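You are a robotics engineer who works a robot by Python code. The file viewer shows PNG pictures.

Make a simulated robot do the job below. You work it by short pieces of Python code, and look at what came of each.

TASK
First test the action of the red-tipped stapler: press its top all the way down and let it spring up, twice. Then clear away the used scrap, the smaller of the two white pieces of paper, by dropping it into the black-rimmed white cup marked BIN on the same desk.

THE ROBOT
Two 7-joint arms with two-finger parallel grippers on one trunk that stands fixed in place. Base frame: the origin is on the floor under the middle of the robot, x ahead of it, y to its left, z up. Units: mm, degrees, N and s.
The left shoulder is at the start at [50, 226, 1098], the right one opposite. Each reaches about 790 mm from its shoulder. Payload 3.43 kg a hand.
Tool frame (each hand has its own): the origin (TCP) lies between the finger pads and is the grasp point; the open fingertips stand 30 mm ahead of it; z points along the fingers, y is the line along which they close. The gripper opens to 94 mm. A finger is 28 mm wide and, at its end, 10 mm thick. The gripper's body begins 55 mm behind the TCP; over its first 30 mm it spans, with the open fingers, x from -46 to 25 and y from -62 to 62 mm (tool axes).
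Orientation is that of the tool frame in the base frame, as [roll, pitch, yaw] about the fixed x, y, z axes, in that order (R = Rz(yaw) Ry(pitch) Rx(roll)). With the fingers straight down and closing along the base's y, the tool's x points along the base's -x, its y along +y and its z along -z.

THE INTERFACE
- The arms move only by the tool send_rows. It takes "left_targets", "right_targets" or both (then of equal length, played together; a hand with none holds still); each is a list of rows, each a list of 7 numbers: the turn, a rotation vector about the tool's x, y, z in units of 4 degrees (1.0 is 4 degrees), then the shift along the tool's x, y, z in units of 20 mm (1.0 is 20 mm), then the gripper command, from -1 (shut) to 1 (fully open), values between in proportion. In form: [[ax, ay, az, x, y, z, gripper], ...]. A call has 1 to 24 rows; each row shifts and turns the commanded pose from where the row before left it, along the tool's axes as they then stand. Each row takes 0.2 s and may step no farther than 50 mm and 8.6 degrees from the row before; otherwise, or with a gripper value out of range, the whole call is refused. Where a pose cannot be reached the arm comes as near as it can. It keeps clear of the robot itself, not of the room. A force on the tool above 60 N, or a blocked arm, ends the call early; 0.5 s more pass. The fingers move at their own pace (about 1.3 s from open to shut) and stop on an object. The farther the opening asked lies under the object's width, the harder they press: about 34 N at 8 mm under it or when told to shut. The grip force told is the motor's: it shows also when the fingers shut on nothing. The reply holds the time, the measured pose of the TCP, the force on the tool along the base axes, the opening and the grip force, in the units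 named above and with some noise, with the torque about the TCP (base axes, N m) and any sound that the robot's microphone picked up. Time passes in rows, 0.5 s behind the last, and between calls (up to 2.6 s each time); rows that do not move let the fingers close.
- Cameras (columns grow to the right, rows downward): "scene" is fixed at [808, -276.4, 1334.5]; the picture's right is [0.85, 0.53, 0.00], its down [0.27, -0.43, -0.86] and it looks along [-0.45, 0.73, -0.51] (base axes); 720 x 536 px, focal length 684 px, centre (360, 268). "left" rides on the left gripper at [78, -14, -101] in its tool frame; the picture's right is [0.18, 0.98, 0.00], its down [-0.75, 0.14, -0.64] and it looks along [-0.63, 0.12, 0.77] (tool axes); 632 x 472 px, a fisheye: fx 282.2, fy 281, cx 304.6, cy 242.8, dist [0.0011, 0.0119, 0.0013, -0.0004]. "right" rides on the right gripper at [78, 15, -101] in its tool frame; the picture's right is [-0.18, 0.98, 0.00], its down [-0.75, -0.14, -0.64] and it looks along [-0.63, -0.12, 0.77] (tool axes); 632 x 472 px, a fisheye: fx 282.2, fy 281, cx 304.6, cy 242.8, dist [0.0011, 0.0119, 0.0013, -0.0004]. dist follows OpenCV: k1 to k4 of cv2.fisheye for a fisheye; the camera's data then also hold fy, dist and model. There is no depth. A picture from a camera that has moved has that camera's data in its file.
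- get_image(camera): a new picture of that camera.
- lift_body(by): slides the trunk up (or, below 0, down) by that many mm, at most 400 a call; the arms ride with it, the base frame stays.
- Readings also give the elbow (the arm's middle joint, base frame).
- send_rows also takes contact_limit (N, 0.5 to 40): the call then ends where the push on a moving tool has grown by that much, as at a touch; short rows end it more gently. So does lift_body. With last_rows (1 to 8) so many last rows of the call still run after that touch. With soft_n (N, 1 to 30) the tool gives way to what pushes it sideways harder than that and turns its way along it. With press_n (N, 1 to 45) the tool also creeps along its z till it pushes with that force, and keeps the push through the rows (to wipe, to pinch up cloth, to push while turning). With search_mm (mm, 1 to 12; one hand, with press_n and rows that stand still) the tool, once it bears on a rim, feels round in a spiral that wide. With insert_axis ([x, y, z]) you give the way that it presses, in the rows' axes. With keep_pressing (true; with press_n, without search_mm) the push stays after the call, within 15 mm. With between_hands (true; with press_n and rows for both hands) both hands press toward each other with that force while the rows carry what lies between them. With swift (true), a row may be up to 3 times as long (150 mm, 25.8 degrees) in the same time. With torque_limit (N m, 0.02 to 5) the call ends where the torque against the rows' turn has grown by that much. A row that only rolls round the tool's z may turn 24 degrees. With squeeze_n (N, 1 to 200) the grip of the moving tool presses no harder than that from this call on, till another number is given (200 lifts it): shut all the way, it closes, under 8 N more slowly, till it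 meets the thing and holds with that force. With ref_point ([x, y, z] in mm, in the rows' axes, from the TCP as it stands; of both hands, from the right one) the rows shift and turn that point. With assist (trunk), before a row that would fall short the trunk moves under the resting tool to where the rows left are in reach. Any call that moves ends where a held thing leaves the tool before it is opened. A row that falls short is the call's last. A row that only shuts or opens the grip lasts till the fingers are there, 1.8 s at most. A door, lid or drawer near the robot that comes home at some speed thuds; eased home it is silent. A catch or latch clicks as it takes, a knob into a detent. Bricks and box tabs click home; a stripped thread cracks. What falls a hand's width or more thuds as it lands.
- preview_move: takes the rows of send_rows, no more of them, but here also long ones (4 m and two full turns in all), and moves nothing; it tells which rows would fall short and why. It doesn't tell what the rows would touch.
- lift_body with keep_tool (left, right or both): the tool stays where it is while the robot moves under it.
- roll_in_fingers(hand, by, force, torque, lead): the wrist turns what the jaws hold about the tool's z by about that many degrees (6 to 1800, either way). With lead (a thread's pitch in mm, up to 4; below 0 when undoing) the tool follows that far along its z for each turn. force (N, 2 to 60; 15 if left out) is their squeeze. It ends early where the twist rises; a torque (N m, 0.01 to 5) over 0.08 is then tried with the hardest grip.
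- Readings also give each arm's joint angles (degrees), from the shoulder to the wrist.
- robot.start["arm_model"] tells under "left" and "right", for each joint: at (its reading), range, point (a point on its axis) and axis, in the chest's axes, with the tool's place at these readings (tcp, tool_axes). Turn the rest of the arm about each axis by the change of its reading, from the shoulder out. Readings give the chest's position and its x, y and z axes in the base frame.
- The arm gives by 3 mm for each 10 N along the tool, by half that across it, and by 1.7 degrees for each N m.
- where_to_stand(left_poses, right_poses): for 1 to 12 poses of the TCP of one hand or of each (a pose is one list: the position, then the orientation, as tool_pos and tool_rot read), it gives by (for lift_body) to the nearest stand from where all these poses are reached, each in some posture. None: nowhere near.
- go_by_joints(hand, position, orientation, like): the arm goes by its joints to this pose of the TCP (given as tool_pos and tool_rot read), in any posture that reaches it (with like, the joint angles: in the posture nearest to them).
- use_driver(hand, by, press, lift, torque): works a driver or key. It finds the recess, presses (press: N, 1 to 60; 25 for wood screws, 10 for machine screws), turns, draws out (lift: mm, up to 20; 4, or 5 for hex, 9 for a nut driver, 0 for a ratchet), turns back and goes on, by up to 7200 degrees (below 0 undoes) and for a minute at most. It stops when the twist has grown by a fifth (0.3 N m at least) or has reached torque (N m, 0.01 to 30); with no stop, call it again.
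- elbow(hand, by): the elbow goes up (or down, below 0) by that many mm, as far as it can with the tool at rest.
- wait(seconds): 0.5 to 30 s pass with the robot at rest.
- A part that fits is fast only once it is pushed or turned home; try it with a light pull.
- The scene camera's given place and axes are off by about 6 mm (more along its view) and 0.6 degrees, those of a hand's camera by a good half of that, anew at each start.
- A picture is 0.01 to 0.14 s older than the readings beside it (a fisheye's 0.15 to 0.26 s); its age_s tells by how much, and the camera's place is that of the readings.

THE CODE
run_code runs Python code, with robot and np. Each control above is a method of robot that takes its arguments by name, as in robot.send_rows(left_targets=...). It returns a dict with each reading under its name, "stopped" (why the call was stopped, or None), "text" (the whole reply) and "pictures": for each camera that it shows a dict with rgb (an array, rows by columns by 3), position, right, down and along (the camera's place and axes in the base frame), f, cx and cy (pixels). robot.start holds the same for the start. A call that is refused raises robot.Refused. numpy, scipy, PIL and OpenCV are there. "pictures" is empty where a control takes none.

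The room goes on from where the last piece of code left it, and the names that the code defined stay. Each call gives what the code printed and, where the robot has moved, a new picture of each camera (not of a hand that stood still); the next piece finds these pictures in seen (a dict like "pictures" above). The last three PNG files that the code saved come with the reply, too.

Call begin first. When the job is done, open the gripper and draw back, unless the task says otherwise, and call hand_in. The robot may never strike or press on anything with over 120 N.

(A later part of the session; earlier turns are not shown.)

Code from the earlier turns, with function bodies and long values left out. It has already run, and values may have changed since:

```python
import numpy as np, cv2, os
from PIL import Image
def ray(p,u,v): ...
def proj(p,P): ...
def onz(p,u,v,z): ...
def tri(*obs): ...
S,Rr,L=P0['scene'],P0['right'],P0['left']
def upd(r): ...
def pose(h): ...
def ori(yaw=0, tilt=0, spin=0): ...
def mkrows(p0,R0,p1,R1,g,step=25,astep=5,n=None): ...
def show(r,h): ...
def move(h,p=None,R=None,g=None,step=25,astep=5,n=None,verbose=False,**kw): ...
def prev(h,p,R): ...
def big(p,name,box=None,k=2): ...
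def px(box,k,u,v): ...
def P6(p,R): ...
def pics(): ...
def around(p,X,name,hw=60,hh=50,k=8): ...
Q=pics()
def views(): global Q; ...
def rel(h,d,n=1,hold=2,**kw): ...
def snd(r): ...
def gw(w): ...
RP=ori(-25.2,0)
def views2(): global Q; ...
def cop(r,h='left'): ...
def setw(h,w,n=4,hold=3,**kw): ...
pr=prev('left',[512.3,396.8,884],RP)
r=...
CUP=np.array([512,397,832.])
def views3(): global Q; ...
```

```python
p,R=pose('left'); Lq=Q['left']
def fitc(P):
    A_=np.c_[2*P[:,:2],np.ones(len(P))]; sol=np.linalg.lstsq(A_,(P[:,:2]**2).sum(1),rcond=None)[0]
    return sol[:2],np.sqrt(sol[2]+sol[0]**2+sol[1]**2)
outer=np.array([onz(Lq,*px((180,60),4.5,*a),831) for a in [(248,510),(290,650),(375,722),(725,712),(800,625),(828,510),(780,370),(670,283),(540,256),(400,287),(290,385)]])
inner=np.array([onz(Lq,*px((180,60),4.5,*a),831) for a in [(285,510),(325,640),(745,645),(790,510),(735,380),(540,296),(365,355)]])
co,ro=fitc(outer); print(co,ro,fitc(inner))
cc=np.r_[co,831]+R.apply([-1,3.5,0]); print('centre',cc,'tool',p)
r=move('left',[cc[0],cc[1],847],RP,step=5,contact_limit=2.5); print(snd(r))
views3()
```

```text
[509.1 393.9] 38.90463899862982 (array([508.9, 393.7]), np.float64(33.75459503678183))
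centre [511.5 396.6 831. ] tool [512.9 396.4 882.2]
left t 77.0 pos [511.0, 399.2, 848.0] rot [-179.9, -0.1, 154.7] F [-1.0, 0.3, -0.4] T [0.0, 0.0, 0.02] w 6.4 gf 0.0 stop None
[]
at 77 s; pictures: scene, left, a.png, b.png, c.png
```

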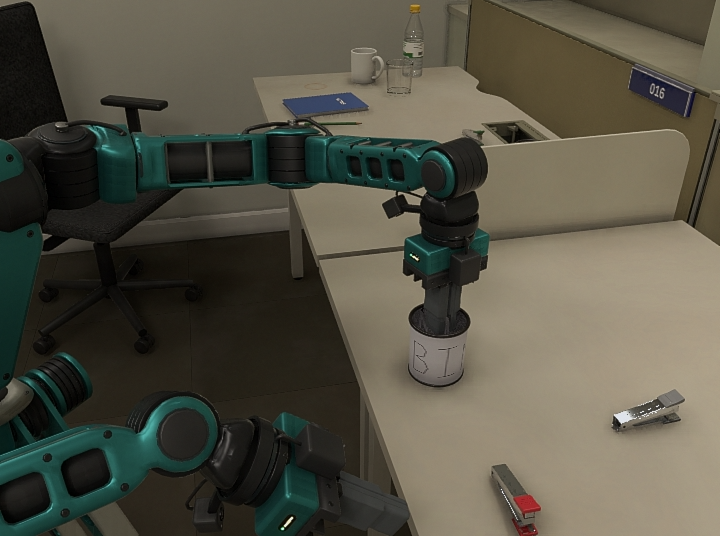

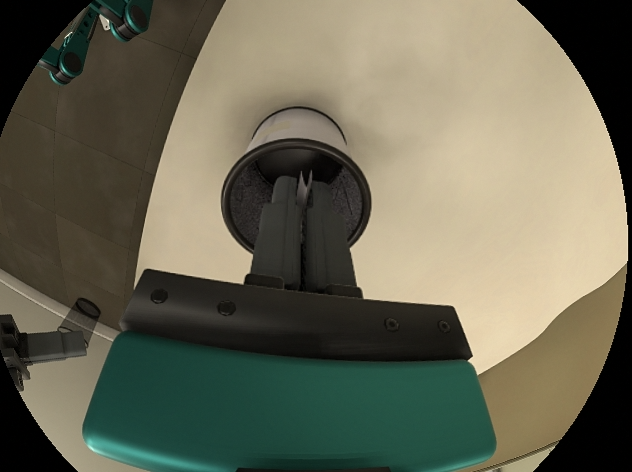

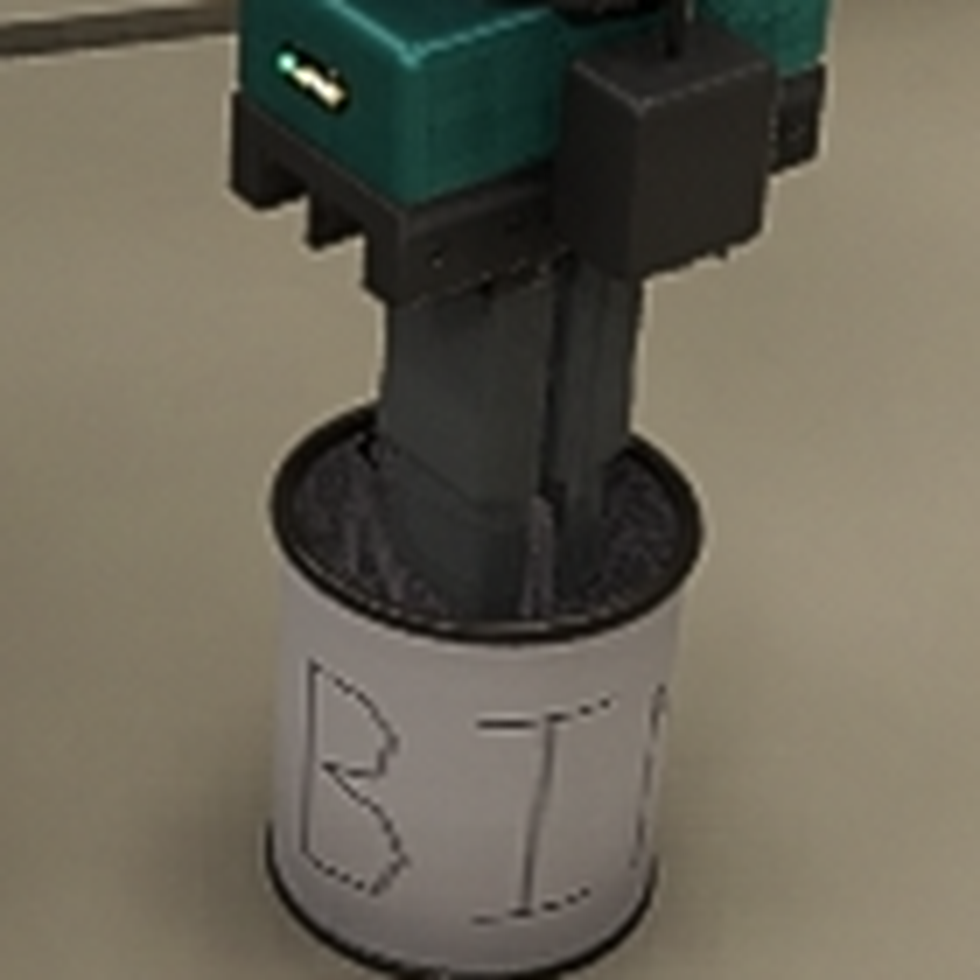

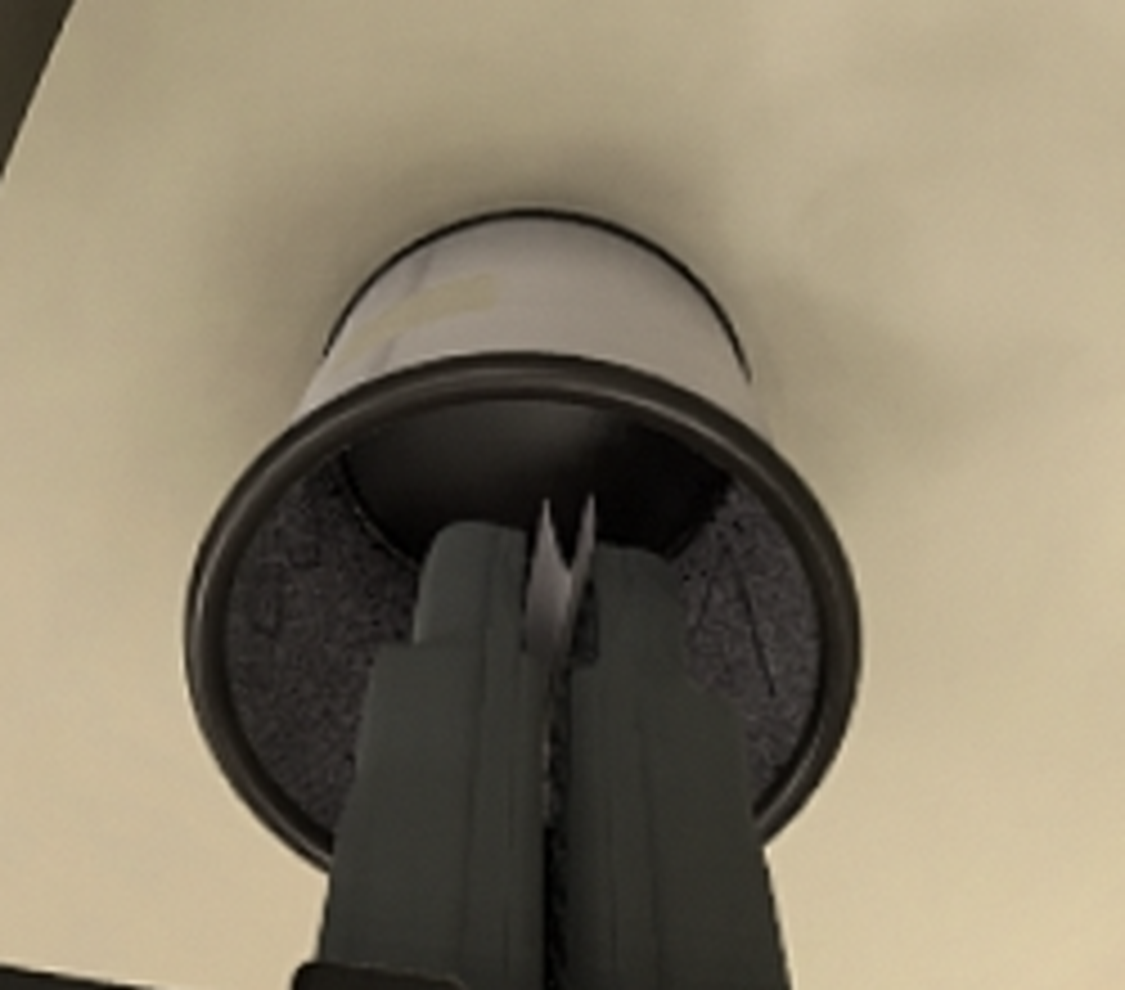

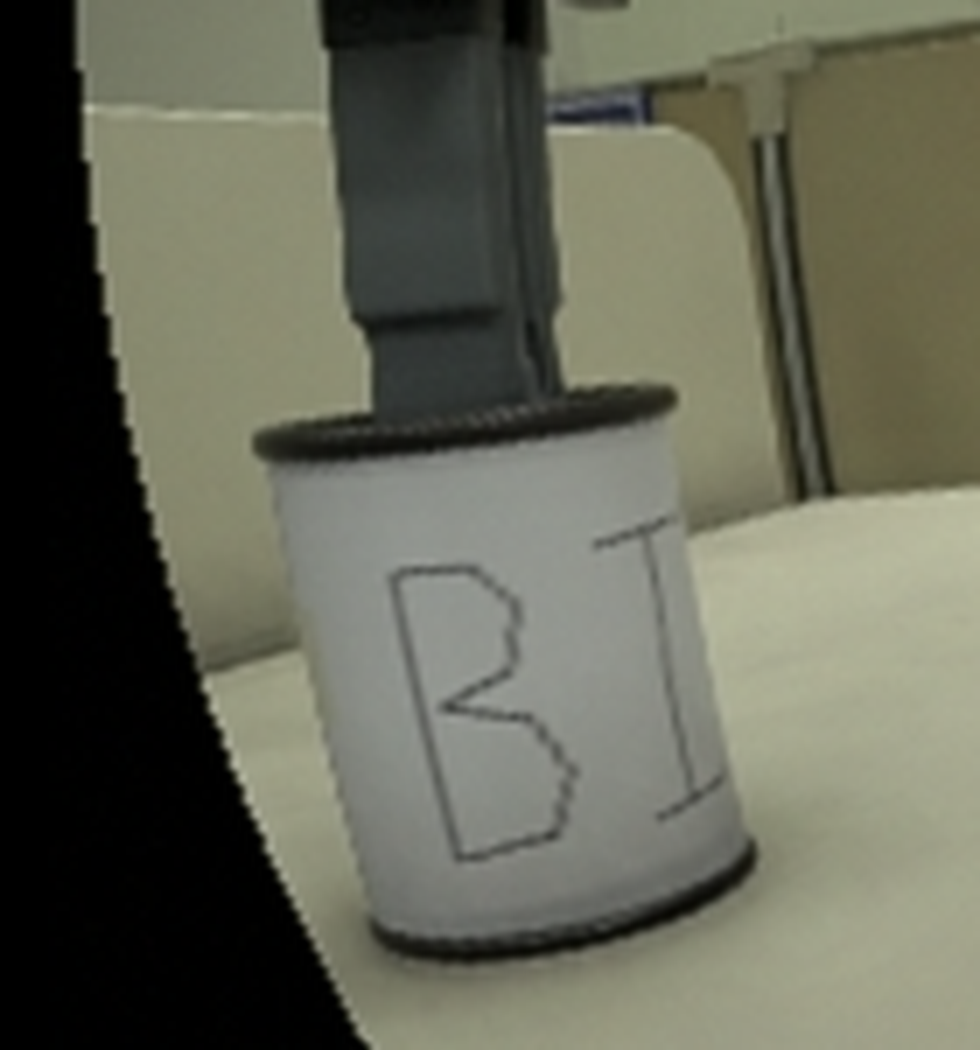

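```python
r=rel('left',[-0.3,-2.2,0],n=1,hold=1); show(r,'left')
r=setw('left',28,n=4,hold=4); print(snd(r))
views3()
```

```text
left t 77.5 pos [513.5, 398.2, 849.1] rot [-179.9, -0.1, 154.7] F [-0.6, 0.6, 0.6] T [0.04, -0.04, -0.01] w 6.4 gf 0.0 stop None
left t 84.7 pos [511.8, 396.9, 848.7] rot [-179.9, -0.1, 154.7] F [-0.2, -0.2, 0.2] T [-0.04, -0.04, 0.0] w 27.9 gf 0.1 stop None
[]
at 85 s; pictures: scene, left, a.png, b.png, c.png
```

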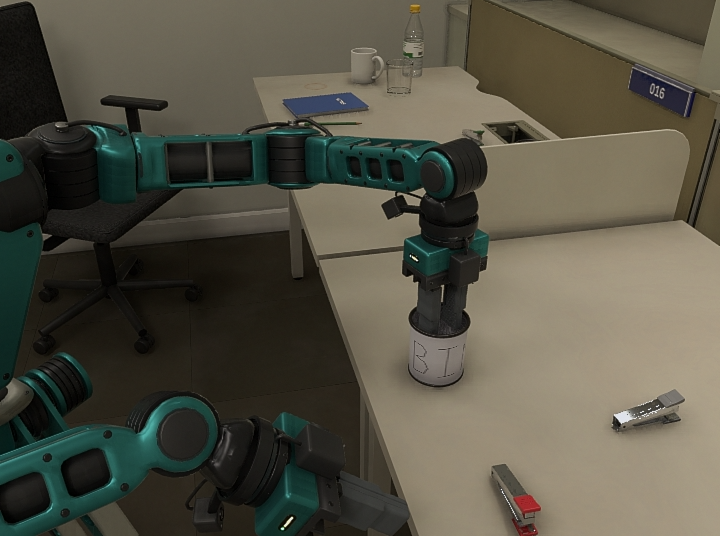

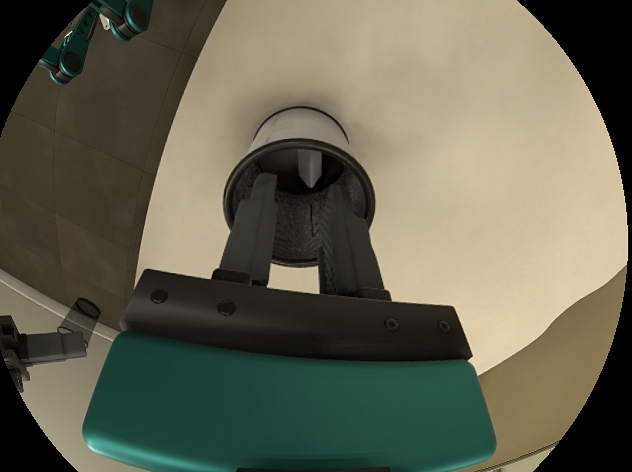

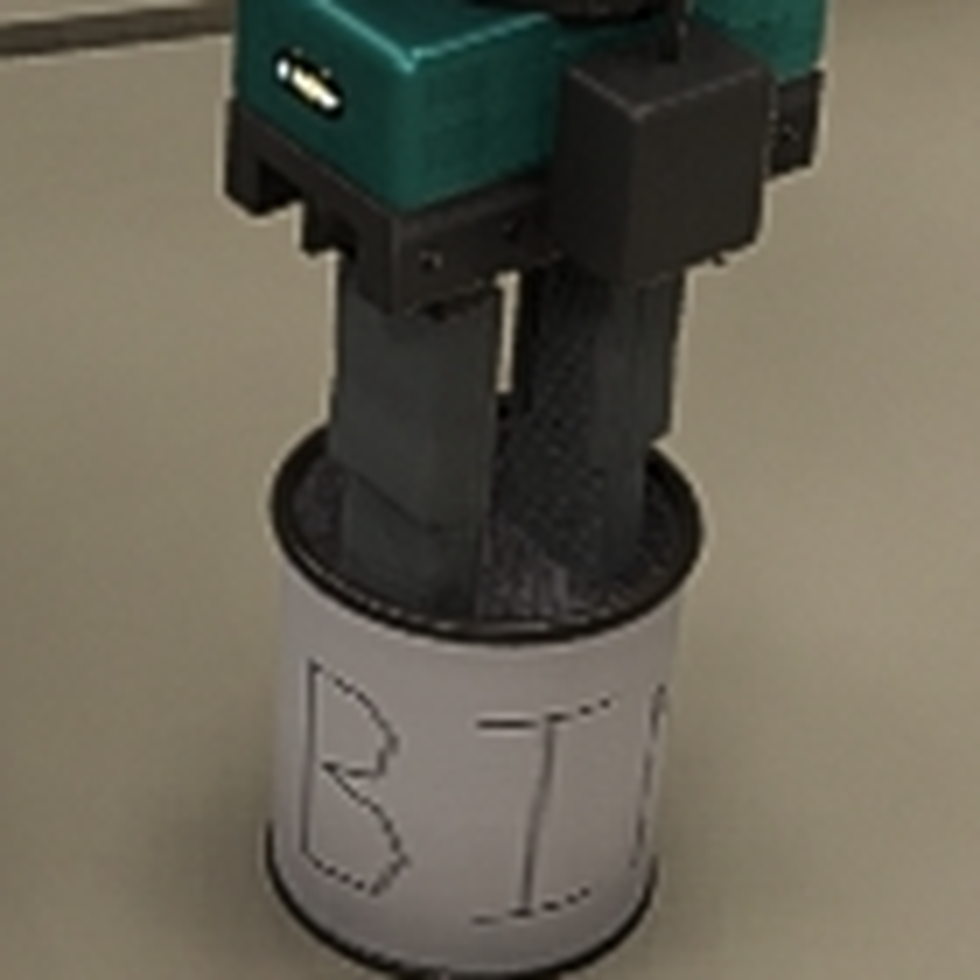

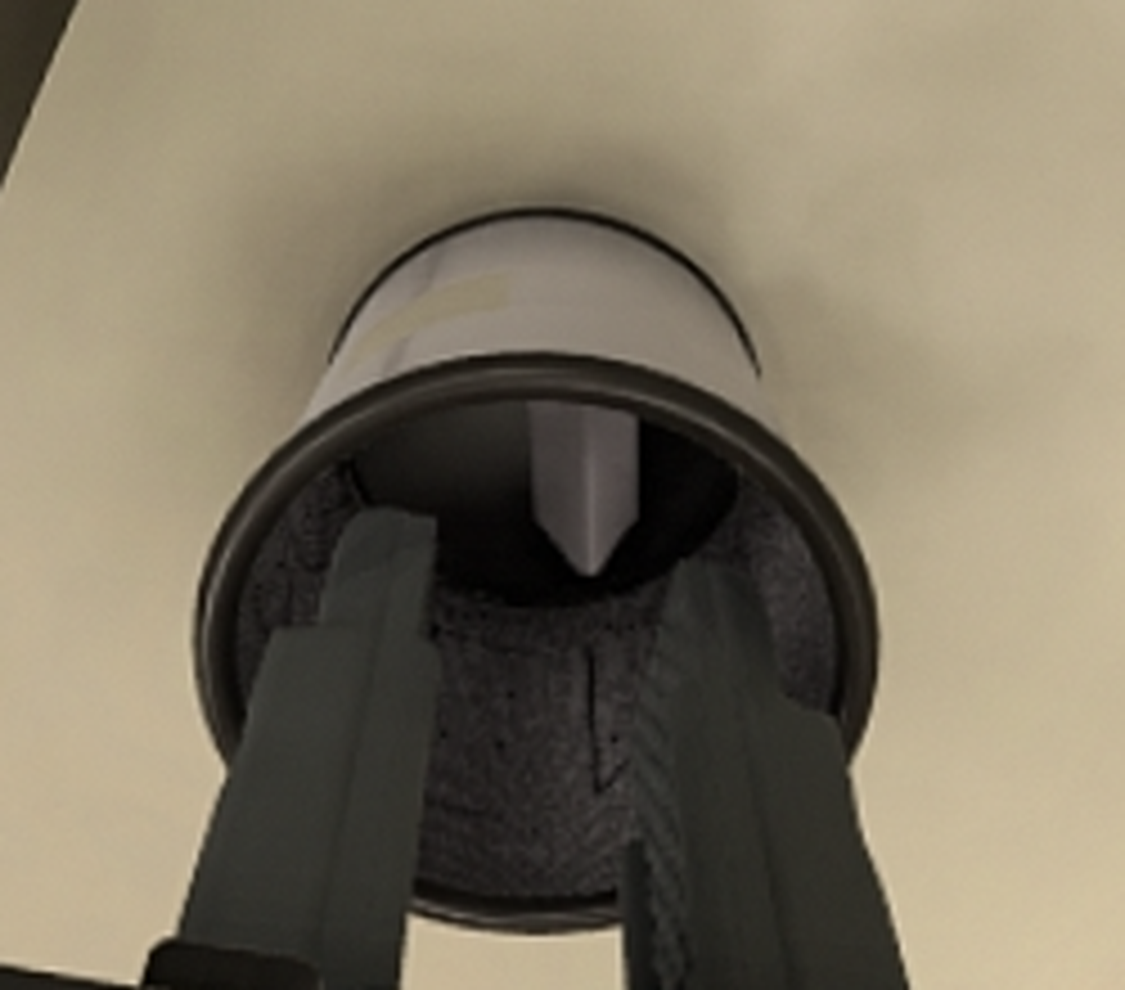

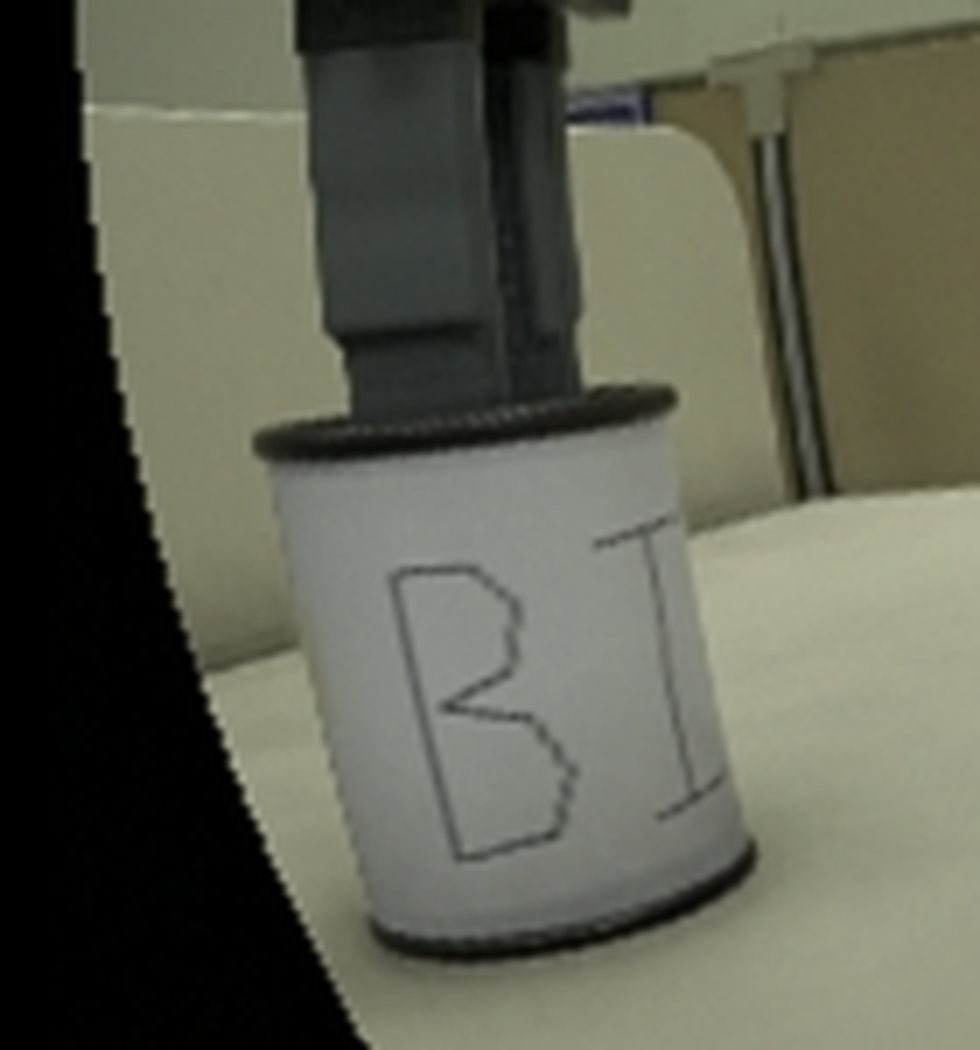

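```python
r=move('left',[511.8,396.5,886],RP,step=8)
r=upd(robot.lift_body(by=60)); show(r,'left'); show(r,'right')
r=move('left',[560,375,945],RP,g=1,step=15)
Q=pics()
around(Q['left'],[511,396,790],'a.png',80,70,6)
```

```text
left t 86.1 pos [510.7, 395.6, 885.8] rot [180.0, 0.1, 155.1] F [0.1, 0.3, 0.4] T [0.0, 0.02, 0.01] w 27.9 gf 0.0 stop None
left t 87.4 pos [511.7, 395.5, 946.4] rot [180.0, 0.1, 155.1] F [0.0, -0.1, -0.1] T [0.01, 0.01, 0.0] w 27.9 gf 0.1 stop None
right t 87.4 pos [601.6, 78.7, 910.7] rot [-179.8, 55.1, -140.1] F [-0.3, -0.2, 1.1] T [0.01, -0.01, 0.0] w 0.1 gf 23.8 stop None
left t 88.7 pos [559.0, 375.8, 946.6] rot [179.8, 0.1, 154.6] F [0.1, 0.4, -0.6] T [0.01, 0.0, -0.01] w 94.1 gf 0.0 stop None
at 89 s; pictures: scene, right, left, a.png
```

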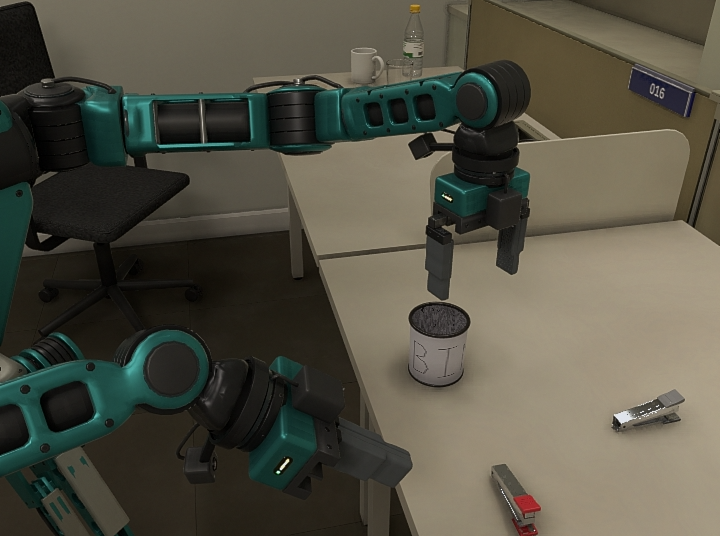

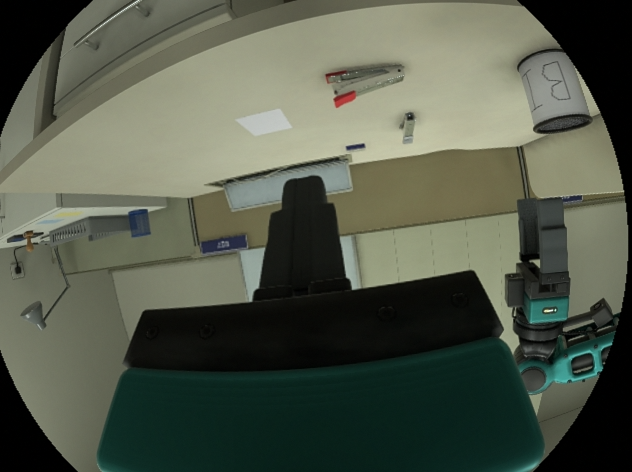

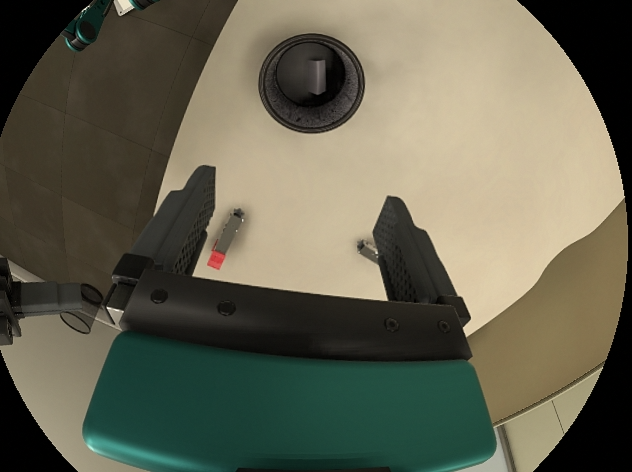

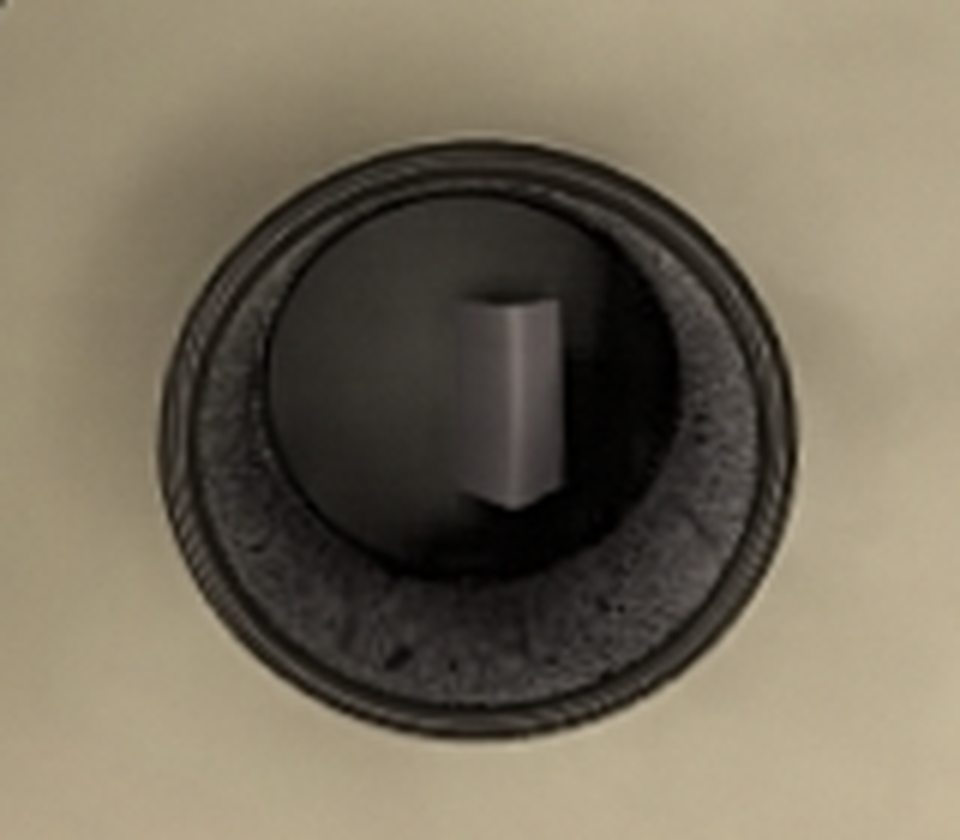

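```python
r=upd(robot.lift_body(by=40))
r=move('right',[500,20,1010],ori(25,35),g=1,step=15,astep=3)
r=move('left',[450,400,1010],ori(-15,8),g=1,step=15,astep=3)
Q=pics()
a=np.hstack([S['rgb'][280:536,390:700],Q['scene']['rgb'][280:536,390:700]])
Image.fromarray(a).resize((a.shape[1]*2,a.shape[0]*2),Image.LANCZOS).save('a.png')
def redc(p):
    x=p['rgb'].astype(int); m=(x[...,0]>130)&(x[...,1]<70)&(x[...,2]<80); m[:480]=False; m[512:]=False
    v,u=np.nonzero(m); return onz(p,u.mean(),v.mean(),780)
print(redc(S),redc(Q['scene']))
```

```text
right t 92.0 pos [500.7, 21.7, 1011.2] rot [180.0, 35.1, -155.3] F [1.0, 0.2, -0.2] T [-0.02, 0.02, 0.02] w 93.3 gf 0.1 stop None
left t 94.0 pos [448.5, 400.7, 1009.0] rot [179.8, 7.9, 165.3] F [-0.2, 0.1, -0.2] T [0.03, 0.0, 0.01] w 94.1 gf 0.1 stop None
[698.2 219.2 780. ] [700.7 215.  780. ]
at 94 s; pictures: scene, right, left, a.png
```

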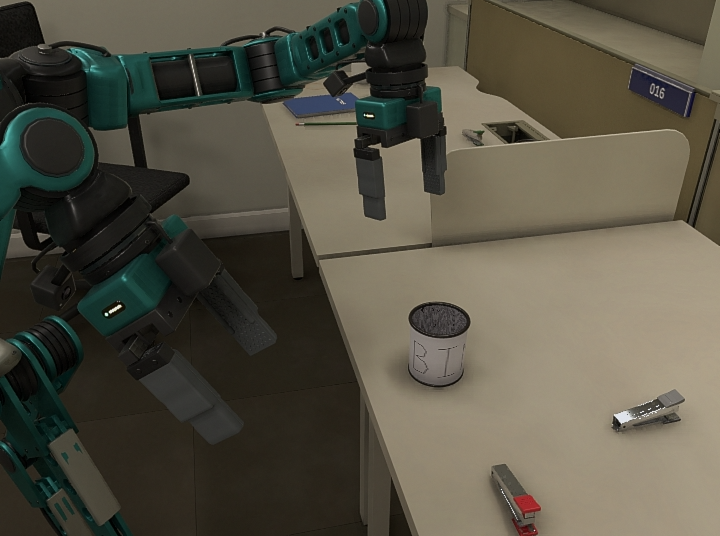

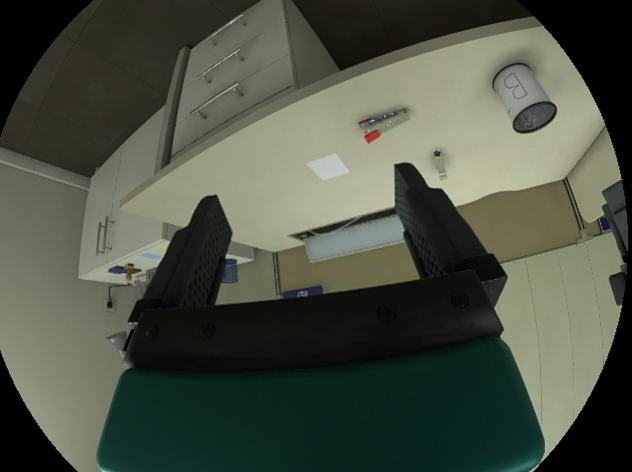

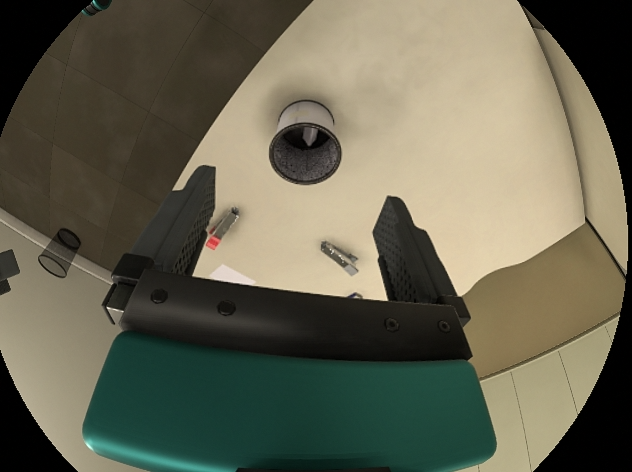

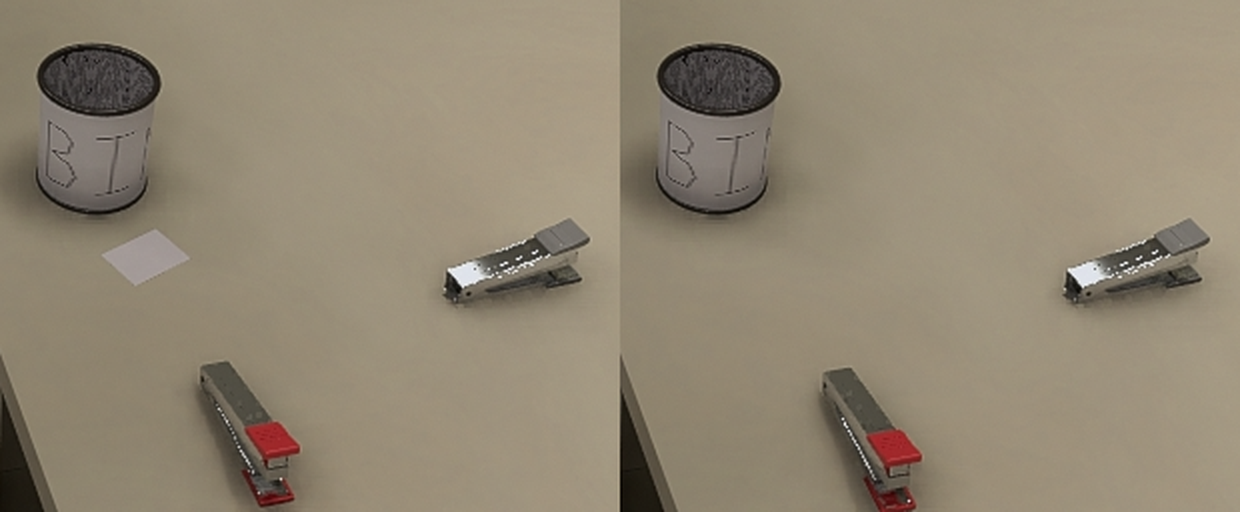

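Request:
hand_in()

```text
Handed in.
```

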